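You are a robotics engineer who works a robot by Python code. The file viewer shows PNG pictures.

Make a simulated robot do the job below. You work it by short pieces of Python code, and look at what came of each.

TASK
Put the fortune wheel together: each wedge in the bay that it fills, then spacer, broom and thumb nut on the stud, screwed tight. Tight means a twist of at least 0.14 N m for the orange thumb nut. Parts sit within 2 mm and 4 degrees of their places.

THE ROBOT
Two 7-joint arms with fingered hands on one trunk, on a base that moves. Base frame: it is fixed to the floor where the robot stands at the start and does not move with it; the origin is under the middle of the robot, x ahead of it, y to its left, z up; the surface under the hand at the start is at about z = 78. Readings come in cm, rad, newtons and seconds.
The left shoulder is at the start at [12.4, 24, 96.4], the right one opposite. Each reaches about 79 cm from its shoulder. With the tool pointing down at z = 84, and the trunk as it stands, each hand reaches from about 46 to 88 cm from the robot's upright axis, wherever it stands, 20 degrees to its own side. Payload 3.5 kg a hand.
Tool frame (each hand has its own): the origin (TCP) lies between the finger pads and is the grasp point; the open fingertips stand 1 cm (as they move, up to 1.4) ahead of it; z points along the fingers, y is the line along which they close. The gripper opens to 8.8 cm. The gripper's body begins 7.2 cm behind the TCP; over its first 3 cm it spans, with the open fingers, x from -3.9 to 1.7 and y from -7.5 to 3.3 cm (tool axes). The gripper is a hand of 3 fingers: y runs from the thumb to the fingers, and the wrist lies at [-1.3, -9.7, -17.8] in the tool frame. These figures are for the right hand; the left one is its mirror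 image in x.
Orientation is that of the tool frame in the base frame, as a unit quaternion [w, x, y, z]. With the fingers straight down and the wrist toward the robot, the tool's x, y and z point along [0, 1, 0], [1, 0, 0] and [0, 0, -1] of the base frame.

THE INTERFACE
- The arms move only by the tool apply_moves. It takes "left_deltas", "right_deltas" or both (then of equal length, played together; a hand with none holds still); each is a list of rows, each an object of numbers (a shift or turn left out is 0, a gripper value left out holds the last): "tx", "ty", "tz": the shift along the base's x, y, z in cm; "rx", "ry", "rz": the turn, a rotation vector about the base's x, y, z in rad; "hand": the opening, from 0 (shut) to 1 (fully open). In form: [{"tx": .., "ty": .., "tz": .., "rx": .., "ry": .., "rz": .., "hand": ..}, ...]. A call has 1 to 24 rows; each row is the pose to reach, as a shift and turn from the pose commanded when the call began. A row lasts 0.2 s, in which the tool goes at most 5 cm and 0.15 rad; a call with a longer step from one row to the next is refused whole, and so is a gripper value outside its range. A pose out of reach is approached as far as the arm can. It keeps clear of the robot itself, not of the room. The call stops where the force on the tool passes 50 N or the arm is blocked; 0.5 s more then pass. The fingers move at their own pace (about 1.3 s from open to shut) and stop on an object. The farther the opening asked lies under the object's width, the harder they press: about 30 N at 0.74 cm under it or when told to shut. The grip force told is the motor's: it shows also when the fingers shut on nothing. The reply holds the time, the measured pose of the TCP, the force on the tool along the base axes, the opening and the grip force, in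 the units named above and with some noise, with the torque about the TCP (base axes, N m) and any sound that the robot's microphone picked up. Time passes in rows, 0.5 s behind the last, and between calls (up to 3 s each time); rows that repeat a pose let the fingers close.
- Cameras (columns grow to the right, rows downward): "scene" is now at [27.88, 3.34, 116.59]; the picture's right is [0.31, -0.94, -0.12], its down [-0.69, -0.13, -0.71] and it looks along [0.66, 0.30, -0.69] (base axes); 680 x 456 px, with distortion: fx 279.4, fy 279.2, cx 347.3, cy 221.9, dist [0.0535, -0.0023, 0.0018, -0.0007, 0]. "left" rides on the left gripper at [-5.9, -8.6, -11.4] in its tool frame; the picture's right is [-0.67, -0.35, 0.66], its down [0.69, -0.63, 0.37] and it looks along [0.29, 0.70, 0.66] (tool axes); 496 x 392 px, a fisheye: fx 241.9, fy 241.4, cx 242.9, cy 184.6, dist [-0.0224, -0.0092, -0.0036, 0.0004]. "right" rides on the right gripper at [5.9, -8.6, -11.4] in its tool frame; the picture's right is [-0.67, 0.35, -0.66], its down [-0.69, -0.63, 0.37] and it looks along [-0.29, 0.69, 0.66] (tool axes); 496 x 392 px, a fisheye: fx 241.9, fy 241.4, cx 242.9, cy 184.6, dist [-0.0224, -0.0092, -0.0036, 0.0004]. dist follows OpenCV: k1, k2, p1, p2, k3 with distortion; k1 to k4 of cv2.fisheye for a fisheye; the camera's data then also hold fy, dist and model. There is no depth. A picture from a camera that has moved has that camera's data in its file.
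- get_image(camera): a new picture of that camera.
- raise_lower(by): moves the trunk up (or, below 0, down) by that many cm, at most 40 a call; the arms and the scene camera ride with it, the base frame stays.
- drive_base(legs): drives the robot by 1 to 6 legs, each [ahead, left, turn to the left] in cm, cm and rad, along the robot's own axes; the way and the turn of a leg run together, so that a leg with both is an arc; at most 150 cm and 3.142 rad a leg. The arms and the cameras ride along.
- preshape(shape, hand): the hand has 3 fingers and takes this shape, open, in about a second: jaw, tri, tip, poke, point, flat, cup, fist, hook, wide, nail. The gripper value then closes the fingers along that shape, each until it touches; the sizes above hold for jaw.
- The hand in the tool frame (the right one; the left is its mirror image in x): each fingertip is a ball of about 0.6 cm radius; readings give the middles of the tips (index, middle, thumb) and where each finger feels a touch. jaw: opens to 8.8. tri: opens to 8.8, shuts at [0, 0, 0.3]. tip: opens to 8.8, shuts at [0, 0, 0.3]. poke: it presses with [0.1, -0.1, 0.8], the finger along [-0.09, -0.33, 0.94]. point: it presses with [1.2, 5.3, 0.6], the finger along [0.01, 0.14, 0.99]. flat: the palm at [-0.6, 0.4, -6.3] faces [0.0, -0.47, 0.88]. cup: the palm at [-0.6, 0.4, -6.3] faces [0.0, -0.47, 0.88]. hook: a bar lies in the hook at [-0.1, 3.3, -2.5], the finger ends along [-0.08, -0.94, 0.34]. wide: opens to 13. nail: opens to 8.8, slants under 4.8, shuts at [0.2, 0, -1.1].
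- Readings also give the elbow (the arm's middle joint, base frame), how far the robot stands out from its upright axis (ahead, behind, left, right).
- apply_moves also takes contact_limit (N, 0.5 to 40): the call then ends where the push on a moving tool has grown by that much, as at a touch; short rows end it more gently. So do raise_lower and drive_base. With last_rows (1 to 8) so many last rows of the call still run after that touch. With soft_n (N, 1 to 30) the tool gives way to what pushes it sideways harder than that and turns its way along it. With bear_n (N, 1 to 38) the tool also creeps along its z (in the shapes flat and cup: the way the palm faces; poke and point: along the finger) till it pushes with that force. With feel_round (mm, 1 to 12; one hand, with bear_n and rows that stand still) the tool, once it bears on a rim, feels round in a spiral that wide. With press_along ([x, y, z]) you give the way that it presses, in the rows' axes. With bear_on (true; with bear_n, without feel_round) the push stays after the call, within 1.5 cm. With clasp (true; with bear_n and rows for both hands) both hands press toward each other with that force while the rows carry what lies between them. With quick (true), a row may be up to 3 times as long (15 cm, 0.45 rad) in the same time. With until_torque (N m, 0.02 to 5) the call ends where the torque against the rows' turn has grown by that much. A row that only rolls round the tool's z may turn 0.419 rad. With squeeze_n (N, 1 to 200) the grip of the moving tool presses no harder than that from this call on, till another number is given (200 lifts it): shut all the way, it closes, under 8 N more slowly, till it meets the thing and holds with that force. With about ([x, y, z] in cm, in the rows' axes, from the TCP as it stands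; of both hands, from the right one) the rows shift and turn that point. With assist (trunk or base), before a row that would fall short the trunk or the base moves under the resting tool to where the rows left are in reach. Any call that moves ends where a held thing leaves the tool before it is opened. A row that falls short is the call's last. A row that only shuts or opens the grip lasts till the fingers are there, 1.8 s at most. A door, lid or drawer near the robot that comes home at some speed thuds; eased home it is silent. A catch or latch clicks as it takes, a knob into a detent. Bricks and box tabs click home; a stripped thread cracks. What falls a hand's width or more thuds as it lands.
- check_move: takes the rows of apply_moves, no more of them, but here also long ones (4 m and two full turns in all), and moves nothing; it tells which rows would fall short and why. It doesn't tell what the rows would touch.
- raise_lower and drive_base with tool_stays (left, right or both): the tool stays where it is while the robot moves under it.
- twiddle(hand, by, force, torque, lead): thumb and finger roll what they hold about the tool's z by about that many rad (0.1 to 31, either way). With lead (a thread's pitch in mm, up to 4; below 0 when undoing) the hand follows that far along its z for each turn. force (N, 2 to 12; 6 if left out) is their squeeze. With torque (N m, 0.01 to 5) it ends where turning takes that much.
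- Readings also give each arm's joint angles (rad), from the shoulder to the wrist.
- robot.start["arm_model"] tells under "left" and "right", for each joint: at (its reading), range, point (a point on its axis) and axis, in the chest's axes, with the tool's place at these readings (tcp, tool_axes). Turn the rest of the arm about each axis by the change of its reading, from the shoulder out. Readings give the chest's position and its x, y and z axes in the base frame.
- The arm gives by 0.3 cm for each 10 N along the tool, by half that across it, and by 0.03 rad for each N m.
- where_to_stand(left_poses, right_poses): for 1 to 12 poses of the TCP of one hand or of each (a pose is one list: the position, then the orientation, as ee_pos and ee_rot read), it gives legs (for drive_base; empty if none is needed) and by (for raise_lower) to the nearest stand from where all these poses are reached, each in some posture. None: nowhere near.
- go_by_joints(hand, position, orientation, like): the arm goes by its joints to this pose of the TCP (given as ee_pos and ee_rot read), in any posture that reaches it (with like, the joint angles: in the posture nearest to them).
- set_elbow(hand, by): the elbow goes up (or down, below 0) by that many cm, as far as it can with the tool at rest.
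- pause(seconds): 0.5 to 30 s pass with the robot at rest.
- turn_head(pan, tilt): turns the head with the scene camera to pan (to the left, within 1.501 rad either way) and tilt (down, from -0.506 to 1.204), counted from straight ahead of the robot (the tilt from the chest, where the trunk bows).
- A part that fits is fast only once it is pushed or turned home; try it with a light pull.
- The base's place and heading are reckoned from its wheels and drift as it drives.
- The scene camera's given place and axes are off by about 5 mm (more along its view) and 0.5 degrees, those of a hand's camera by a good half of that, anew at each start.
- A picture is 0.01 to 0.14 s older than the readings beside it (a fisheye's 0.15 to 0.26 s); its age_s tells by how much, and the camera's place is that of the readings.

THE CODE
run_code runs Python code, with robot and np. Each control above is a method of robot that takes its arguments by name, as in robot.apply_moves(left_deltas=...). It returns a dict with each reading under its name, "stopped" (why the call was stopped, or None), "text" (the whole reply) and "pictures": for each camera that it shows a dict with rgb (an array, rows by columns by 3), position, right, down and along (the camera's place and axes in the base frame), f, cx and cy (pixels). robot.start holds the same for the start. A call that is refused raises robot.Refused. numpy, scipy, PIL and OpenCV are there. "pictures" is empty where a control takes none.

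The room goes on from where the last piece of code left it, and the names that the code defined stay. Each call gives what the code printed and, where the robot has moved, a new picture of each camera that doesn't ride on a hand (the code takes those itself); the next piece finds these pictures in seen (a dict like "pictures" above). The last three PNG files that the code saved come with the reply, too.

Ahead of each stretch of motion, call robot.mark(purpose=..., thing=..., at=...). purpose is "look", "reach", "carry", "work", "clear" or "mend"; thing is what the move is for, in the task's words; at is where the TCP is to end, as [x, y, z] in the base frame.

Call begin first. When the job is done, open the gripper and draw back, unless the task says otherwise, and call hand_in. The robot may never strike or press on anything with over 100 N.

Request:
begin()

```text
The code runs in /workdir/runs/start0.
t: 0.0
left_ee_pos: [45.38, 36.54, 103.84]
left_ee_rot: [0.0, 0.707, 0.708, -0.002]
left_wrist_force: [-0.4, 0.7, -0.4]
left_wrist_torque: [-0.02, 0.02, 0.0]
left_grip_width: 8.77
left_grasp_force: 0.2
left_shape: jaw
left_fingertips: [[-0.44, 4.85, 0.3], [0.95, 4.97, 0.29], [-0.02, -4.98, 0.09]]
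left_joint angles: [0.304, 1.813, 0.88, 1.988, 2.41, -2.035, 1.333]
left_elbow: [17.58, 52.66, 105.18]
right_ee_pos: [44.86, 0.16, 108.29]
right_ee_rot: [0.0, 0.708, 0.706, 0.001]
right_wrist_force: [0.2, 0.6, -0.3]
right_wrist_torque: [0.0, -0.01, 0.04]
right_grip_width: 8.75
right_grasp_force: 0.0
right_shape: jaw
right_fingertips: [[0.51, 4.92, 0.19], [-0.93, 5.02, 0.3], [-0.01, -5.05, 0.17]]
right_joint angles: [2.964, 0.909, -1.674, 1.841, -1.754, 1.737, -2.196]
right_elbow: [28.79, -29.45, 125.18]
trunk travel left (down, up): [-7.5, 38.0]
robot x, y, heading: [-0.22, 0.08, -0.004]
stands out: [51.8, 24.4, 59.5, 34.9]
chest position: [8.47, 0.11, 97.82]
chest axes: [[0.9284, -0.0005, -0.3717], [0.0, 1.0, -0.0014], [0.3717, 0.0013, 0.9284]]
head pan, tilt: [0.339, 0.408]
at 0 s; pictures: scene
```

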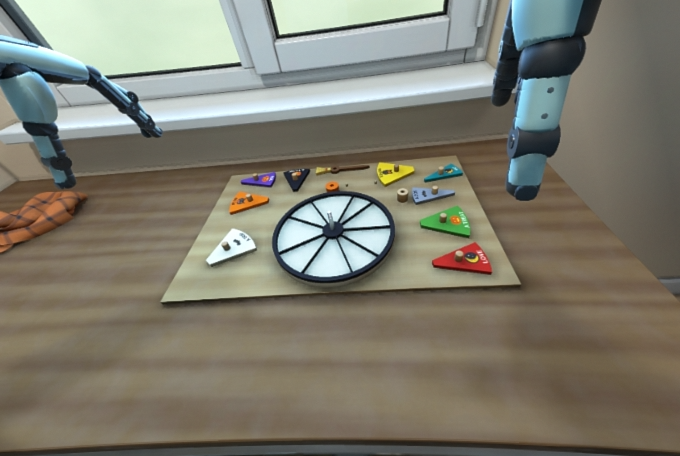

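```python
import numpy as np, cv2, json
from PIL import Image
print(robot.start.keys())
print({k:(v if k!='rgb' else v.shape) for k,v in robot.start['pictures']['scene'].items()})
print(robot.start['arm_model'])
P={}
for c in ['scene','left','right']:
    r=robot.get_image(camera=c)
    print(r.keys())
    P[c]=r['pictures'][c]
    print({k:(v if k!='rgb' else v.shape) for k,v in P[c].items()})
im=P['scene']['rgb']
Image.fromarray(im[140:320,150:540]).resize((1560,720),Image.BICUBIC).save('s.png')
Image.fromarray(P['left']['rgb']).resize((992,784),Image.BICUBIC).save('l.png')
Image.fromarray(P['right']['rgb']).resize((992,784),Image.BICUBIC).save('r.png')
```

```text
dict_keys(['stopped', 'text', 't', 'left_ee_pos', 'left_ee_rot', 'left_wrist_force', 'left_wrist_torque', 'left_grip_width', 'left_grasp_force', 'left_shape', 'left_fingertips', 'left_joint angles', 'left_elbow', 'right_ee_pos', 'right_ee_rot', 'right_wrist_force', 'right_wrist_torque', 'right_grip_width', 'right_grasp_force', 'right_shape', 'right_fingertips', 'right_joint angles', 'right_elbow', 'trunk travel left (down, up)', 'robot x, y, heading', 'stands out', 'chest position', 'chest axes', 'head pan, tilt', 'pictures', 'arm_model'])
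{'position': array([ 27.88,   3.34, 116.59]), 'right': array([ 0.3088, -0.9432, -0.1223]), 'down': array([-0.6892, -0.1333, -0.7122]), 'along': array([ 0.6555,  0.3042, -0.6912]), 'f': 279.4, 'cx': 347.3, 'cy': 221.9, 'fy': 279.2, 'dist': array([ 0.0535, -0.0023,  0.0018, -0.0007,  0.    ]), 'model': 'radial', 'age_s': 0.044, 'rgb': (456, 680, 3)}
{'left': {'at': [0.30404, 1.8127, 0.87965, 1.98863, 2.41082, -2.0347, 1.33273], 'range': [[-1.15192, 2.96706], [-0.40143, 2.56563], [-2.56563, 2.56563], [0.03491, 2.51327], [-2.86234, 2.86234], [-2.86234, 2.86234], [-3.00197, 3.00197]], 'point': [[3.58, 17.17, 0.03], [4.17, 23.88, 0.13], [4.32, 32.64, 2.33], [5.73, 52.42, 10.05], [9.29, 49.17, 18.35], [15.81, 37.41, 32.38], [20.53, 37.42, 29.55]], 'axis': [[0.0016, -0.955, -0.2967], [0.9531, -0.0884, 0.2896], [-0.016, -0.9698, -0.2433], [0.9271, 0.0768, -0.3669], [-0.3358, 0.6051, -0.7219], [-0.862, -0.2049, -0.4636], [-0.857, -0.0019, 0.5154]], 'slides': [False, False, False, False, False, False, False], 'tcp': [31.45, 36.18, 19.52], 'tool_axes': [[-0.0014, 1.0, 0.0012], [0.9273, 0.0009, 0.3742], [0.3742, 0.0017, -0.9273]]}, 'right': {'at': [2.96305, 0.90862, -1.67342, 1.84167, -1.75388, 1.73695, -2.19528], 'range': [[-1.15192, 2.96706], [-0.40143, 2.56563], [-2.56563, 2.56563], [0.03491, 2.51327], [-2.86234, 2.86234], [-2.86234, 2.86234], [-3.00197, 3.00197]], 'point': [[3.6, -17.43, -0.01], [3.94, -23.01, 3.76], [5.22, -25.8, 12.26], [8.8, -29.59, 32.88], [10.76, -20.69, 35.87], [13.77, -1.48, 36.18], [18.49, -1.47, 33.35]], 'axis': [[-0.0007, -0.9557, 0.2943], [0.9848, -0.0518, -0.1658], [0.1421, -0.3087, 0.9405], [-0.9694, 0.1488, 0.1953], [0.1549, 0.9878, 0.0163], [0.068, 0.5098, -0.8576], [0.8577, 0.0017, -0.5142]], 'slides': [False, False, False, False, False, False, False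], 'tcp': [29.43, -0.17, 23.34], 'tool_axes': [[0.0005, 1.0, 0.0042], [0.9268, -0.002, 0.3755], [0.3755, 0.0037, -0.9268]]}}
dict_keys(['stopped', 'text', 'taken', 'pictures'])
{'position': array([ 27.88,   3.34, 116.59]), 'right': array([ 0.3088, -0.9432, -0.1223]), 'down': array([-0.6892, -0.1333, -0.7122]), 'along': array([ 0.6555,  0.3042, -0.6912]), 'f': 279.4, 'cx': 347.3, 'cy': 221.9, 'fy': 279.2, 'dist': array([ 0.0535, -0.0023,  0.0018, -0.0007,  0.    ]), 'model': 'radial', 'age_s': 0.044, 'rgb': (456, 680, 3)}
dict_keys(['stopped', 'text', 'taken', 'pictures'])
{'position': array([ 36.82,  30.65, 115.24]), 'right': array([-0.3481, -0.6712, -0.6546]), 'down': array([-0.6303,  0.6844, -0.3665]), 'along': array([ 0.6939,  0.285 , -0.6612]), 'f': 241.9, 'cx': 242.9, 'cy': 184.6, 'fy': 241.4, 'dist': array([-0.0224, -0.0092, -0.0036,  0.0004]), 'model': 'fisheye', 'age_s': 0.219, 'rgb': (392, 496, 3)}
dict_keys(['stopped', 'text', 'taken', 'pictures'])
{'position': array([ 36.41,   6.05, 119.78]), 'right': array([ 0.3488, -0.6716,  0.6537]), 'down': array([-0.6305, -0.6842, -0.3665]), 'along': array([ 0.6934, -0.2843, -0.662 ]), 'f': 241.9, 'cx': 242.9, 'cy': 184.6, 'fy': 241.4, 'dist': array([-0.0224, -0.0092, -0.0036,  0.0004]), 'model': 'fisheye', 'age_s': 0.224, 'rgb': (392, 496, 3)}
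at 0 s; pictures: s.png, l.png, r.png
```

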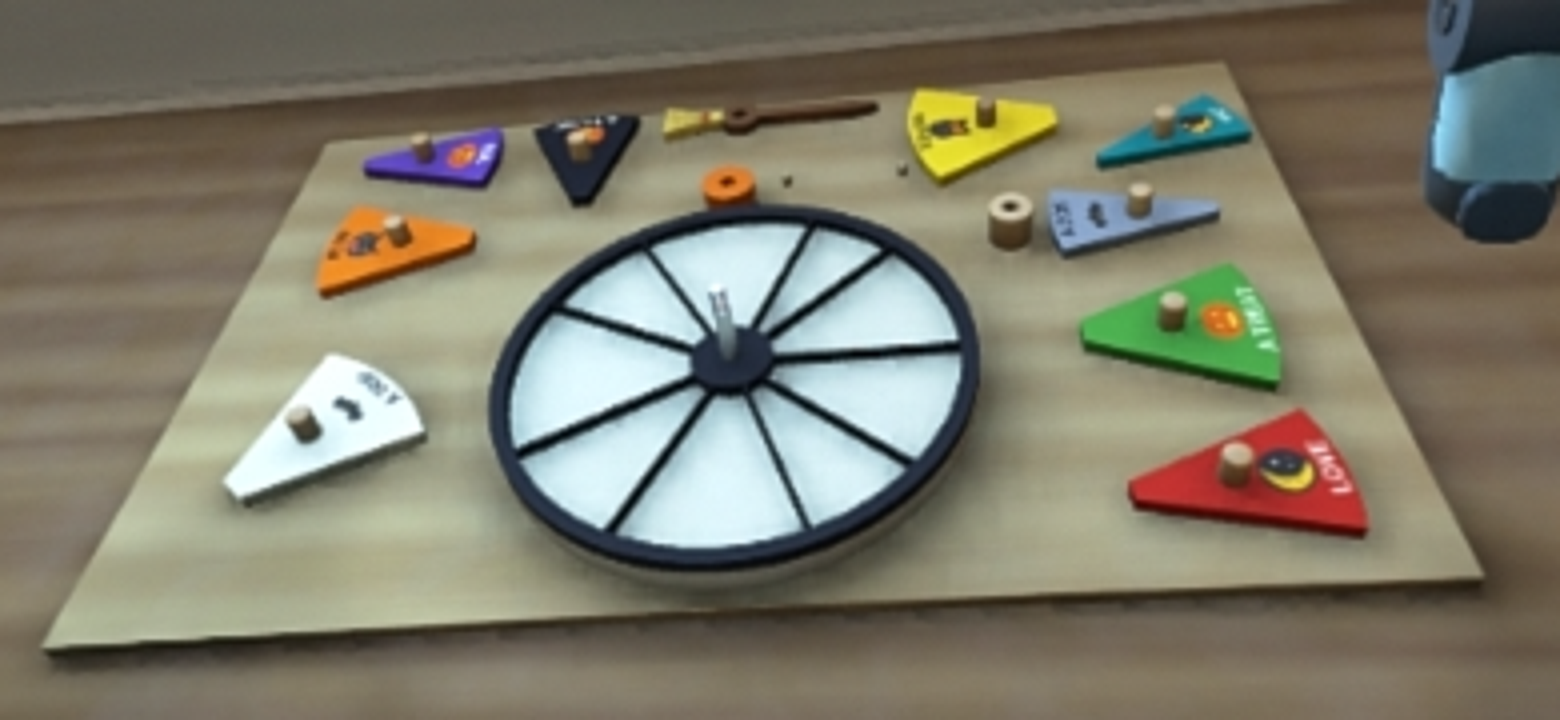

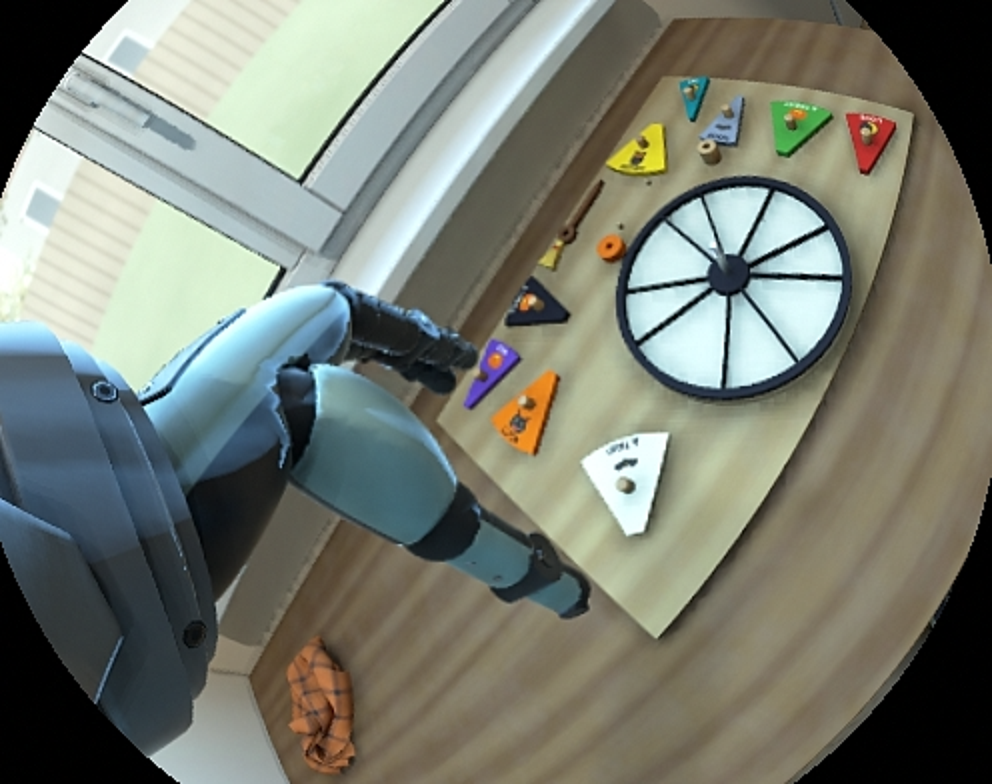

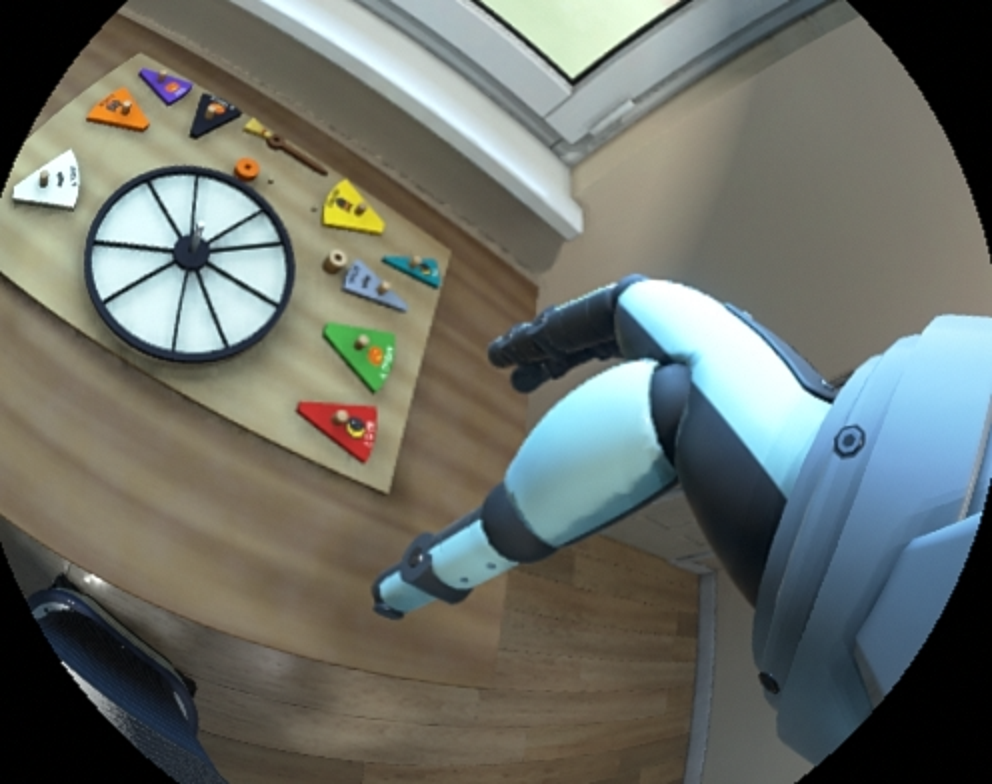

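```python
from scipy.spatial.transform import Rotation as Rot
from scipy.optimize import least_squares
def camR(c): return np.array([c['right'],c['down'],c['along']])
def proj(c,X):
    X=np.asarray(X,float); sh=X.shape[:-1]; X=X.reshape(-1,3)
    Y=(X-c['position'])@camR(c).T
    d=c['dist']
    if c['model']=='fisheye':
        r=np.hypot(Y[:,0],Y[:,1])+1e-12; th=np.arctan2(r,Y[:,2])
        td=th*(1+d[0]*th**2+d[1]*th**4+d[2]*th**6+d[3]*th**8)
        x=Y[:,0]/r*td; y=Y[:,1]/r*td
    else:
        a=Y[:,0]/Y[:,2]; b=Y[:,1]/Y[:,2]; r2=a*a+b*b
        k=1+d[0]*r2+d[1]*r2**2+d[4]*r2**3
        x=a*k+2*d[2]*a*b+d[3]*(r2+2*a*a); y=b*k+d[2]*(r2+2*b*b)+2*d[3]*a*b
    return np.stack([c['f']*x+c['cx'],c['fy']*y+c['cy']],-1).reshape(sh+(2,))
def ray(c,uv):
    uv=np.asarray(uv,float); sh=uv.shape[:-1]; uv=uv.reshape(-1,2)
    x=(uv[:,0]-c['cx'])/c['f']; y=(uv[:,1]-c['cy'])/c['fy']; d=c['dist']
    if c['model']=='fisheye':
        td=np.hypot(x,y)+1e-12; th=td.copy()
        for i in range(30): th=td/(1+d[0]*th**2+d[1]*th**4+d[2]*th**6+d[3]*th**8)
        v=np.stack([np.sin(th)*x/td,np.sin(th)*y/td,np.cos(th)],-1)
    else:
        a=x.copy();b=y.copy()
        for i in range(30):
            r2=a*a+b*b;k=1+d[0]*r2+d[1]*r2**2+d[4]*r2**3
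            a,b=(x-2*d[2]*a*b-d[3]*(r2+2*a*a))/k,(y-d[2]*(r2+2*b*b)-2*d[3]*a*b)/k
        v=np.stack([a,b,np.ones_like(a)],-1); v/=np.linalg.norm(v,axis=1)[:,None]
    return (v@camR(c)).reshape(sh+(3,))
def onz(c,uv,z):
    v=ray(c,uv); t=(z-c['position'][2])/v[...,2]
    return c['position']+v*t[...,None]
def tri(obs):
    A=np.zeros((3,3));b=np.zeros(3)
    for c,uv in obs:
        v=ray(c,uv); M=np.eye(3)-np.outer(v,v); A+=M;b+=M@c['position']
    X=np.linalg.solve(A,b)
    return X,[np.round(proj(c,X)-np.array(uv),1).tolist() for c,uv in obs]
def shot(cam,n=6):
    ps=[robot.get_image(camera=cam)['pictures'][cam] for i in range(n)]
    c=dict(ps[-1]); c['rgb']=np.mean([p['rgb'].astype(np.float32) for p in ps],0)
    c['same']=all(np.array_equal(ps[0]['rgb'],p['rgb']) for p in ps)
    return c
def top(c,z,x0,x1,y0,y1,s=20,grid=0):
    # image: up = +x, left = +y
    xs=x1-(np.arange(int((x1-x0)*s))+.5)/s; ys=y1-(np.arange(int((y1-y0)*s))+.5)/s
    X,Y=np.meshgrid(xs,ys,indexing='ij')
    uv=proj(c,np.stack([X,Y,np.full_like(X,z)],-1)).astype(np.float32)
    im=cv2.remap(np.asarray(c['rgb'],np.float32),uv[...,0],uv[...,1],cv2.INTER_CUBIC)
    im=np.clip(im,0,255).astype(np.uint8)
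    if grid:
        im=np.ascontiguousarray(im)
        for x in np.arange(np.ceil(x0/grid)*grid,x1,grid):
            r=int((x1-x)*s); cv2.line(im,(0,r),(12,r),(255,255,0),1); cv2.putText(im,'%g'%x,(14,r+4),0,0.45,(255,255,0),1)
            for y in np.arange(np.ceil(y0/grid)*grid,y1,grid):
                cv2.drawMarker(im,(int((y1-y)*s),r),(255,0,255),cv2.MARKER_CROSS,5,1)
        for y in np.arange(np.ceil(y0/grid)*grid,y1,grid):
            q=int((y1-y)*s); cv2.line(im,(q,0),(q,12),(255,255,0),1); cv2.putText(im,'%g'%y,(q-8,26),0,0.45,(255,255,0),1)
    return im
def save(im,n): Image.fromarray(np.clip(im,0,255).astype(np.uint8)).save(n)
def crop(c,u0,u1,v0,v1,k=6):
    im=np.asarray(c['rgb'],np.float32)[v0:v1,u0:u1]
    return np.clip(cv2.resize(im,None,fx=k,fy=k,interpolation=cv2.INTER_CUBIC),0,255).astype(np.uint8)
P0={c:shot(c,10) for c in ['scene','left','right']}
print([P0[c]['same'] for c in P0])
S,L,Rr=P0['scene'],P0['left'],P0['right']
def s4(u,v): return ((u+.5)/4-.5+150,(v+.5)/4-.5+140)
def h2(u,v): return ((u+.5)/2-.5,(v+.5)/2-.5)
print('stud top',tri([(S,s4(716,289)),(L,h2(714,246)),(Rr,h2(201,227))]))
print('hub',tri([(S,s4(732,356)),(L,h2(728,274)),(Rr,h2(191,252))]))
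print('nut',tri([(S,s4(729,181)),(L,h2(610,246)),(Rr,h2(247,167))]))
print('spacer',tri([(S,s4(1011,206)),(L,h2(708,147)),(Rr,h2(339,258))]))
print('corner FR',tri([(S,s4(1482,575)),(L,h2(914,113)),(Rr,h2(389,491))]))
print('corner BR',tri([(S,s4(1224,63)),(L,h2(663,76)),(Rr,h2(451,252))]))
print('corner BL',tri([(S,s4(327,143)),(L,h2(437,421)),(Rr,h2(138,54))]))
print('corner FL',tri([(S,s4(44,650)),(L,h2(657,637))]))
for k in P0: save(top(P0[k],79.5,40,85,-15,45,20,5),'t_%s.png'%k)
```

```text
[False, False, False]
stud top (array([60.44130366, 21.57352491, 84.24774962]), [[0.6, -0.4], [0.6, 0.6], [-0.2, -0.6]])
hub (array([60.48501284, 21.64891372, 79.97703503]), [[0.1, -0.5], [0.5, 0.6], [0.1, -0.2]])
nut (array([73.64660952, 26.85780771, 79.75227104]), [[-0.4, -0.6], [0.4, 0.4], [0.3, 0.3]])
spacer (array([73.51802799, 11.01700603, 80.04290231]), [[0.0, -0.6], [-0.2, -0.1], [-0.4, 0.6]])
corner FR (array([57.43383303, -9.13214864, 77.87003259]), [[-0.2, -1.5], [-0.5, -0.1], [-0.5, 1.5]])
corner BR (array([91.87850039,  1.63393509, 77.97252064]), [[-0.3, -1.1], [0.3, 0.4], [0.1, 0.6]])
corner BL (array([74.49312885, 55.04487806, 78.75741615]), [[-0.1, -0.4], [1.1, 0.8], [0.5, -0.7]])
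corner FL (array([40.65307361, 45.03355327, 78.12674103]), [[1.7, -1.5], [0.5, 1.7]])
at 0 s; pictures: t_scene.png, t_left.png, t_right.png
```

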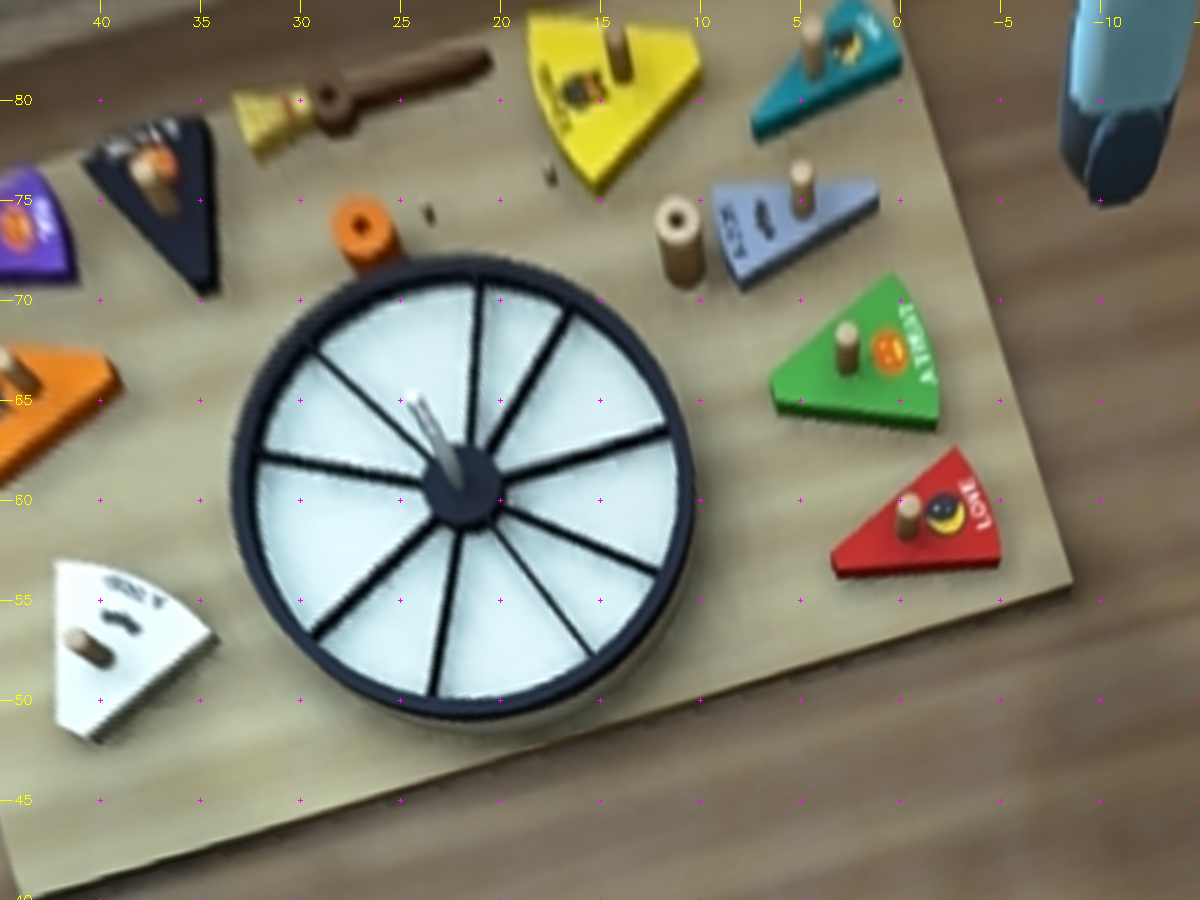

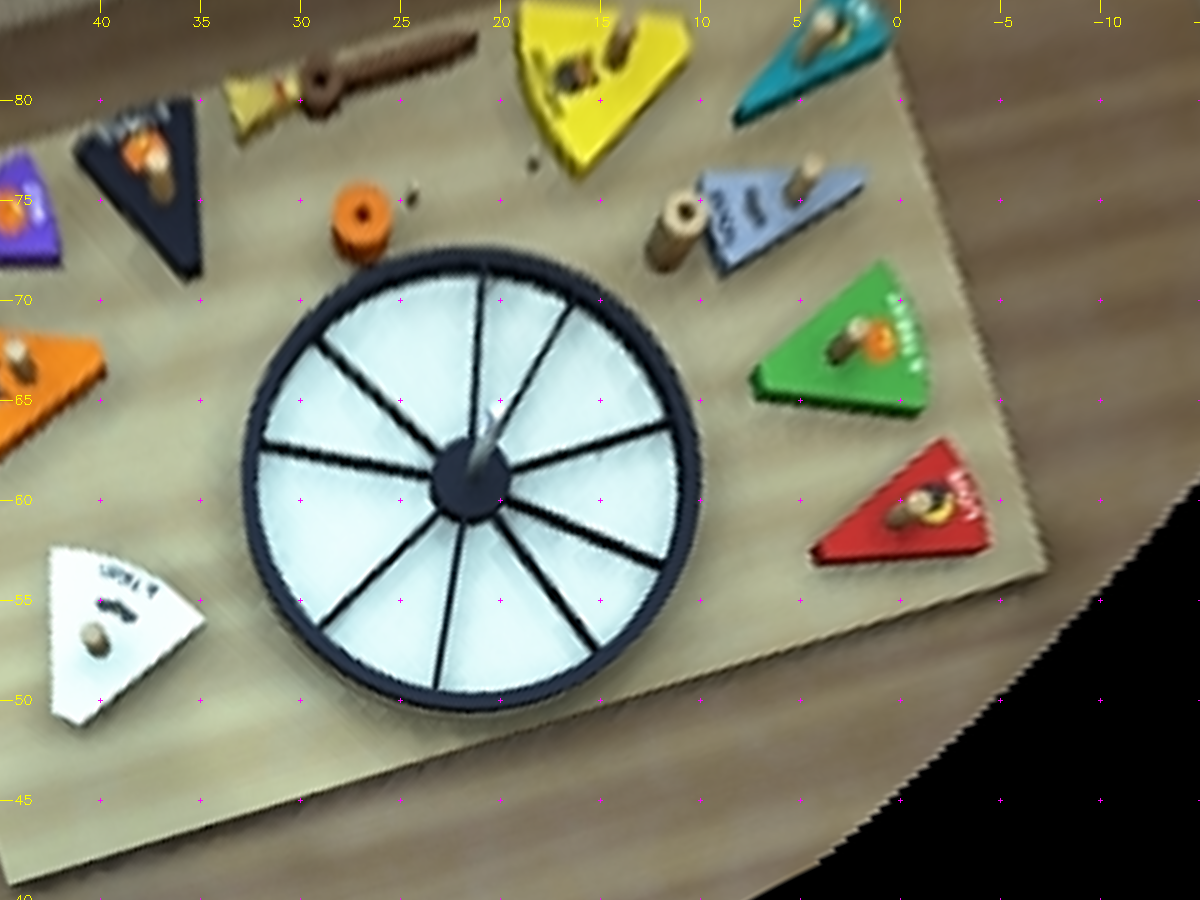

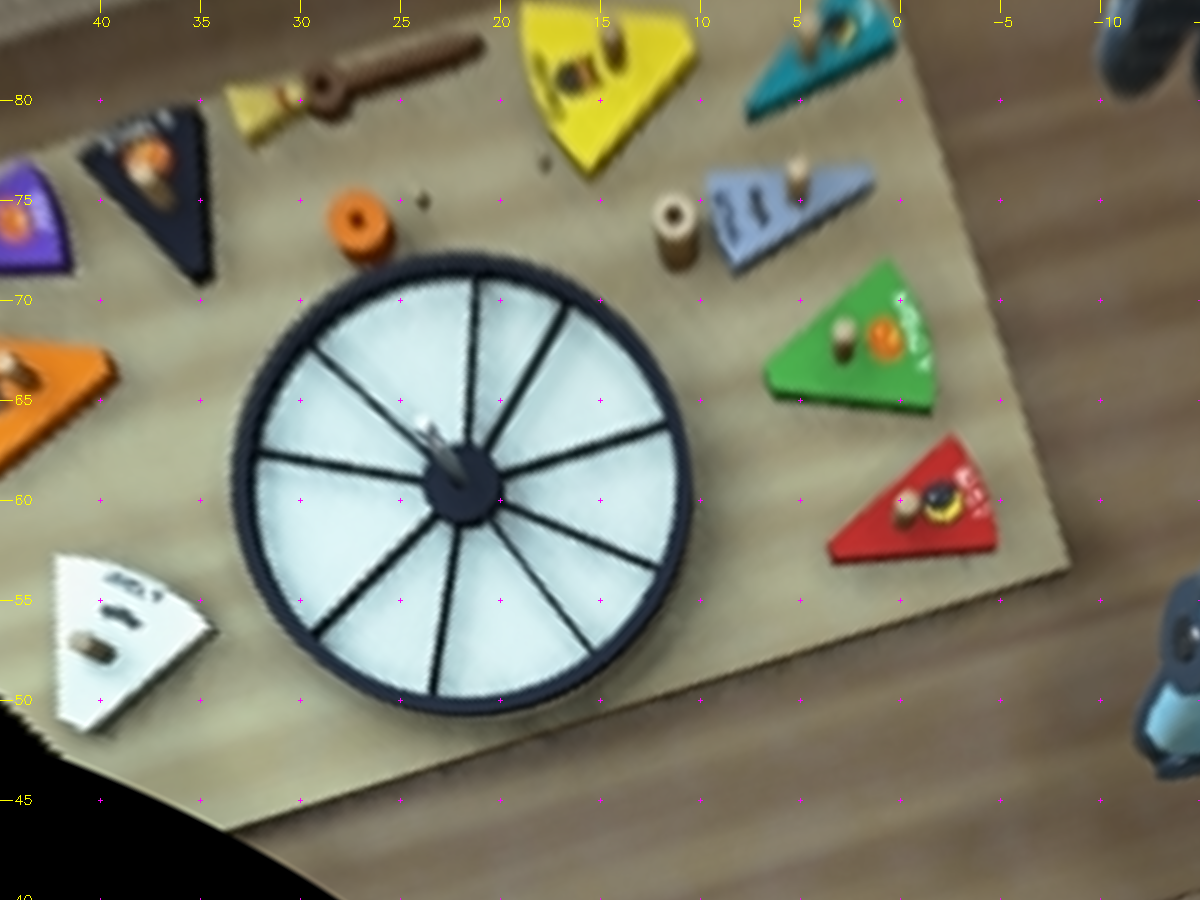

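```python
save(crop(S,260,410,160,295,9),'a.png')
save(crop(S,380,510,150,285,9),'b.png')
save(crop(S,190,330,155,280,9),'c.png')
```

```text
at 0 s; pictures: a.png, b.png, c.png
```

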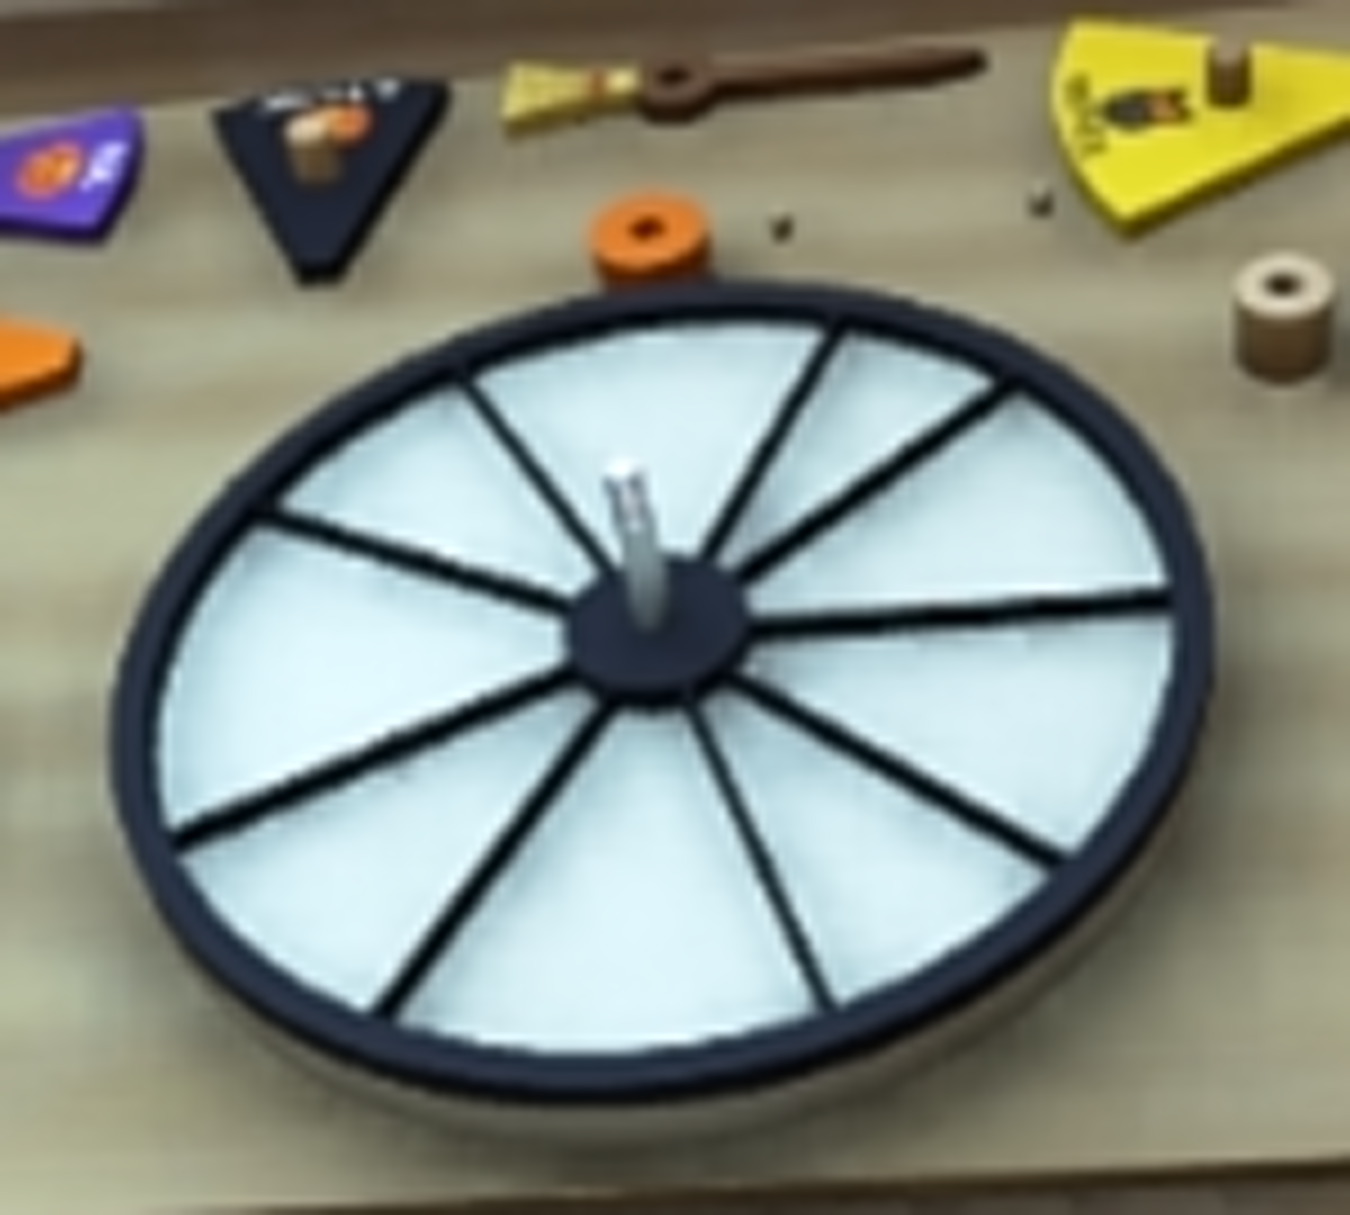

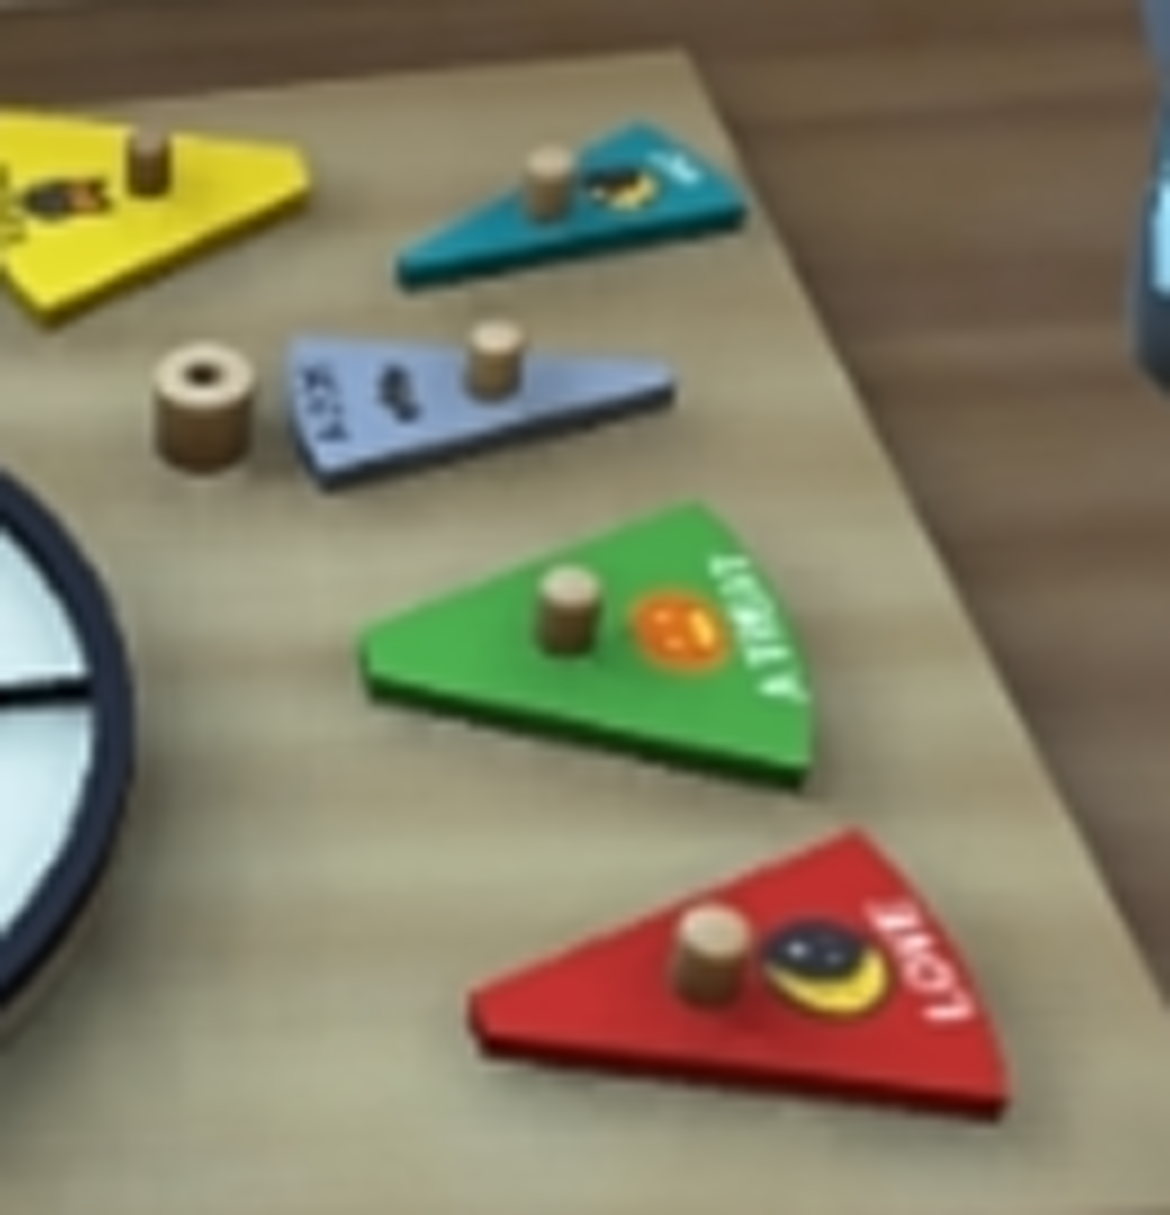

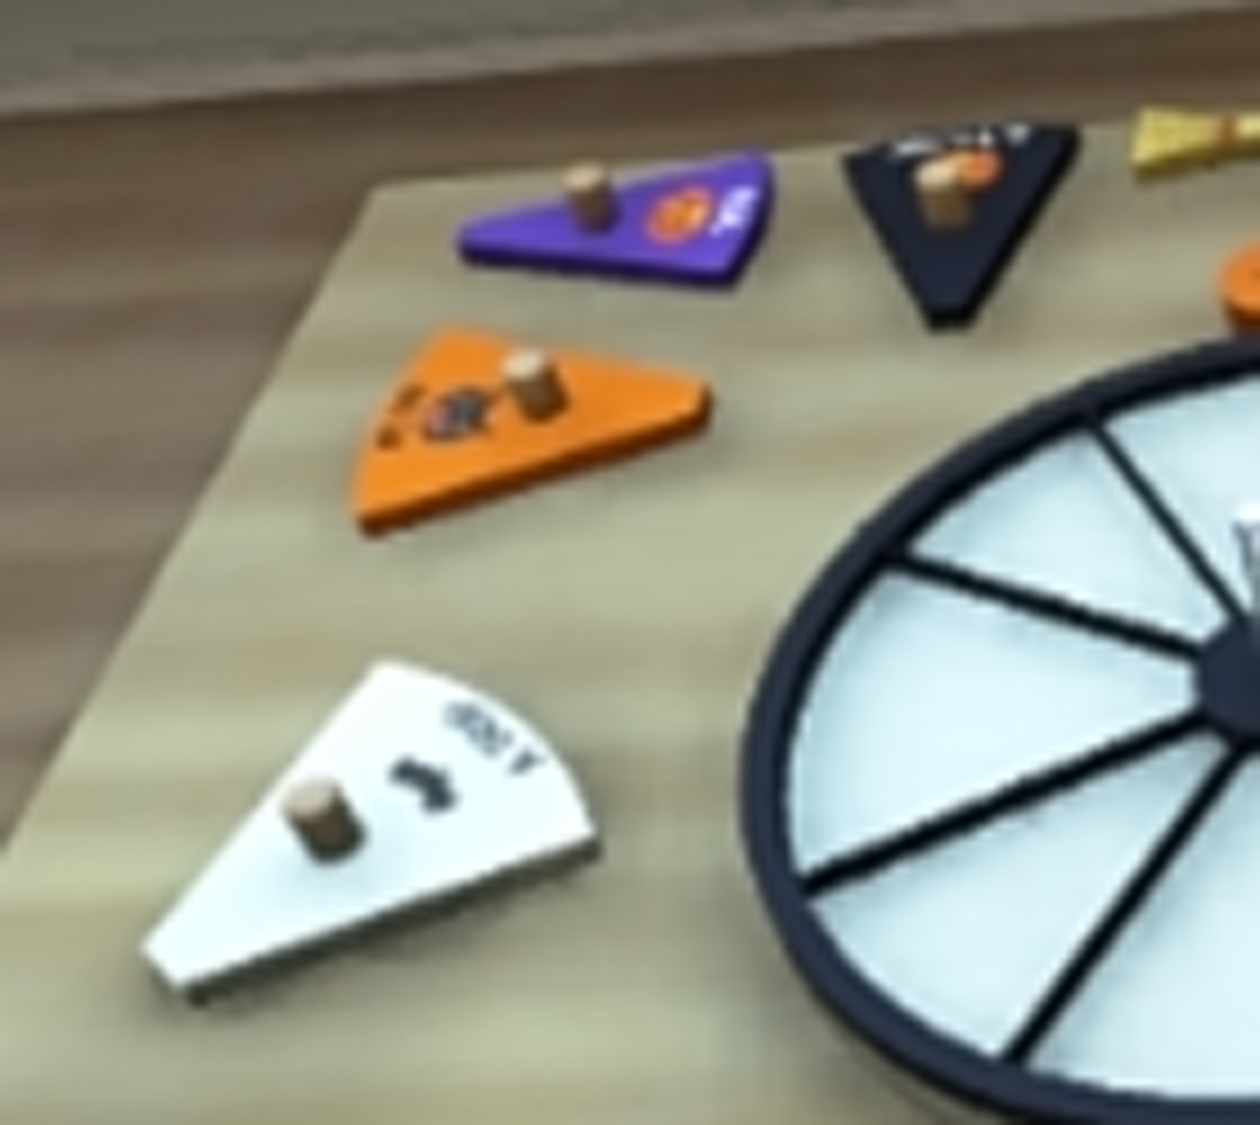

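```python
for uv in [(0,452),(340,441),(679,445),(679,305),(560,175),(20,182),(500,139),(60,178)]:
    print(uv,np.round(onz(S,uv,77.6),1))
# window sill front edge
print(tri([(S,(494,83)),(Rr,h2(581,213))]))
AM=robot.start['arm_model']
def rodr(a,t):
    K=np.array([[0,-a[2],a[1]],[a[2],0,-a[0]],[-a[1],a[0],0]]);return np.eye(3)+np.sin(t)*K+(1-np.cos(t))*K@K
for h in AM:
    m=AM[h]
    m['A']=np.array(m['axis']);m['A']/=np.linalg.norm(m['A'],axis=1)[:,None]
    m['P']=np.array(m['point']);m['q0']=np.array(m['at']);m['lim']=np.array(m['range'])
def fk(h,q,full=False):
    m=AM[h];R=np.eye(3);t=np.zeros(3);ax=[];pt=[]
    for i in range(7):
        a=m['A'][i];p=m['P'][i]
        ax.append(R@a);pt.append(R@p+t)
        Ri=rodr(a,q[i]-m['q0'][i]); t=R@(p-Ri@p)+t; R=R@Ri
    p=R@np.array(m['tcp'])+t; Rt=R@np.array(m['tool_axes']).T
    return (p,Rt,np.array(ax),np.array(pt)) if full else (p,Rt)
st=robot.start
Rc=np.array(st['chest axes']).T; pc=np.array(st['chest position'])
for h in AM:
    p,R_=fk(h,AM[h]['q0']); print(h,Rc@p+pc,np.round(Rc@R_,3))
print(st['text'])
import os; print(os.cpu_count())
```

```text
(0, 452) [20.3 49.1 77.6]
(340, 441) [31.8 10.5 77.6]
(679, 445) [ 42.  -20.5  77.6]
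(679, 305) [ 58.7 -26.5  77.6]
(560, 175) [ 86.4 -18.5  77.6]
(20, 182) [ 62.6 118.8  77.6]
(500, 139) [100.6  -8.3  77.6]
(60, 178) [ 66.4 108.1  77.6]
(array([91.47323322, -3.8000943 , 95.64232069]), [[6.9, -9.2], [-6.7, 1.1]])
left [ 44.923764  36.299651 104.201751] [[-0.001  1.     0.003]
 [ 1.     0.001  0.   ]
 [ 0.     0.003 -1.   ]]
right [ 4.44682900e+01 -4.43730000e-02  1.08549963e+02] [[ 0.002  1.     0.004]
 [ 1.    -0.002  0.002]
 [ 0.002  0.004 -1.   ]]
t: 0.0
left_ee_pos: [45.38, 36.54, 103.84]
left_ee_rot: [0.0, 0.707, 0.708, -0.002]
left_wrist_force: [-0.4, 0.7, -0.4]
left_wrist_torque: [-0.02, 0.02, 0.0]
left_grip_width: 8.77
left_grasp_force: 0.2
left_shape: jaw
left_fingertips: [[-0.44, 4.85, 0.3], [0.95, 4.97, 0.29], [-0.02, -4.98, 0.09]]
left_joint angles: [0.304, 1.813, 0.88, 1.988, 2.41, -2.035, 1.333]
left_elbow: [17.58, 52.66, 105.18]
right_ee_pos: [44.86, 0.16, 108.29]
right_ee_rot: [0.0, 0.708, 0.706, 0.001]
right_wrist_force: [0.2, 0.6, -0.3]
right_wrist_torque: [0.0, -0.01, 0.04]
right_grip_width: 8.75
right_grasp_force: 0.0
right_shape: jaw
right_fingertips: [[0.51, 4.92, 0.19], [-0.93, 5.02, 0.3], [-0.01, -5.05, 0.17]]
right_joint angles: [2.964, 0.909, -1.674, 1.841, -1.754, 1.737, -2.196]
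right_elbow: [28.79, -29.45, 125.18]
trunk travel left (down, up): [-7.5, 38.0]
robot x, y, heading: [-0.22, 0.08, -0.004]
stands out: [51.8, 24.4, 59.5, 34.9]
chest position: [8.47, 0.11, 97.82]
chest axes: [[0.9284, -0.0005, -0.3717], [0.0, 1.0, -0.0014], [0.3717, 0.0013, 0.9284]]
head pan, tilt: [0.339, 0.408]
2
at 0 s; pictures: none, as the robot has not moved
```

```python
a=np.radians(17.3); nn=np.array([np.cos(a),np.sin(a),0]); tt=np.array([-np.sin(a),np.cos(a),0])
def front(c,n,t0,t1,z0,z1,s=12):
    T,Z=np.meshgrid(t1-(np.arange(int((t1-t0)*s))+.5)/s,z1-(np.arange(int((z1-z0)*s))+.5)/s)
    X=nn*n+T[...,None]*tt+Z[...,None]*np.array([0,0,1.])
    uv=proj(c,X).astype(np.float32)
    im=np.ascontiguousarray(np.clip(cv2.remap(np.asarray(c['rgb'],np.float32),uv[...,0],uv[...,1],cv2.INTER_CUBIC),0,255).astype(np.uint8))
    for z in range(int(z0),int(z1),2):
        r=int((z1-z)*s);cv2.line(im,(0,r),(12,r),(255,0,0),1);cv2.putText(im,str(z),(14,r+4),0,0.4,(255,0,0),1)
    return im
save(np.hstack([front(P0[k],87,-15,15,70,115,16) for k in P0]),'a.png')
```

```text
at 0 s; pictures: a.png
```

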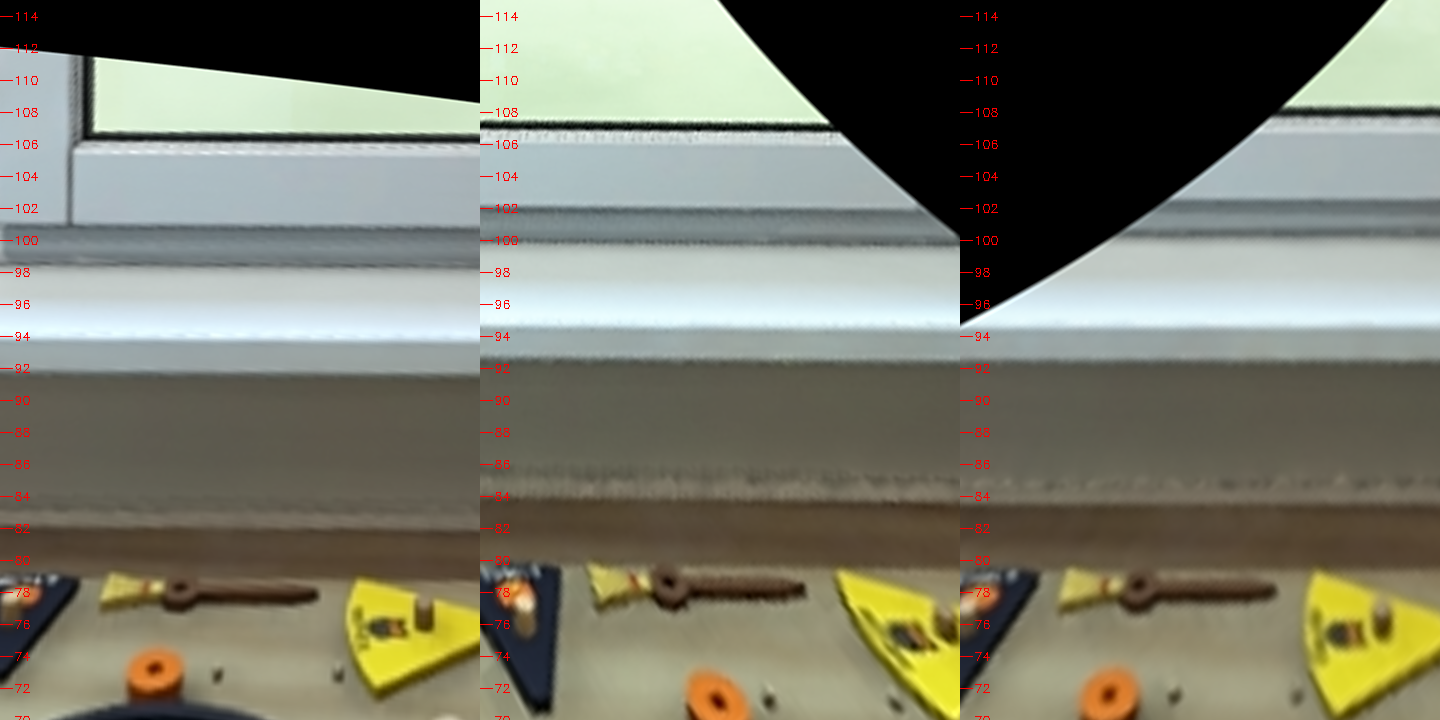

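```python
save(np.clip((crop(Rr,0,400,230,392,4)/255.)**0.6*255,0,255),'a.png')
save(np.clip((crop(S,0,680,400,456,2)/255.)**0.6*255,0,255),'b.png')
def Ryaw(psi):
    y=np.array([np.cos(psi),np.sin(psi),0]);z=np.array([0,0,-1.]);return np.array([np.cross(y,z),y,z]).T
def quat(R):
    q=Rot.from_matrix(R).as_quat();return [float(q[3]),float(q[0]),float(q[1]),float(q[2])]
def Rq(q): return Rot.from_quat([q[1],q[2],q[3],q[0]]).as_matrix()
def pose(p,psi_deg): return [float(v) for v in p]+quat(Ryaw(np.radians(psi_deg)))
r=robot.where_to_stand(left_poses=[pose([73,46,80],17),pose([76,37,80],17),pose([60,22,81],-60),pose([60,22,81],60),pose([52,40,80],17)],right_poses=[pose([82.5,4,80],17),pose([82,14,80],17),pose([60,22,81],-30),pose([60,22,81],100),pose([59,0,80],17)])
print(r)
for h in AM:
    m=AM[h]; print(np.linalg.norm(m['P'][3]-m['P'][1]),np.linalg.norm(m['P'][5]-m['P'][3]))
```

```text
{'stopped': None, 'text': 'legs: [[7.5, 7.5, 0.0], [0.0, 0.0, 0.262]]\nby: 0.0', 'legs': [[7.5, 7.5, 0.0], [0.0, 0.0, 0.262]], 'by': 0.0, 'pictures': {}}
30.255108659530546 28.732131838761987
30.24715523813769 28.736092288270513
at 0 s; pictures: scene, a.png, b.png
```

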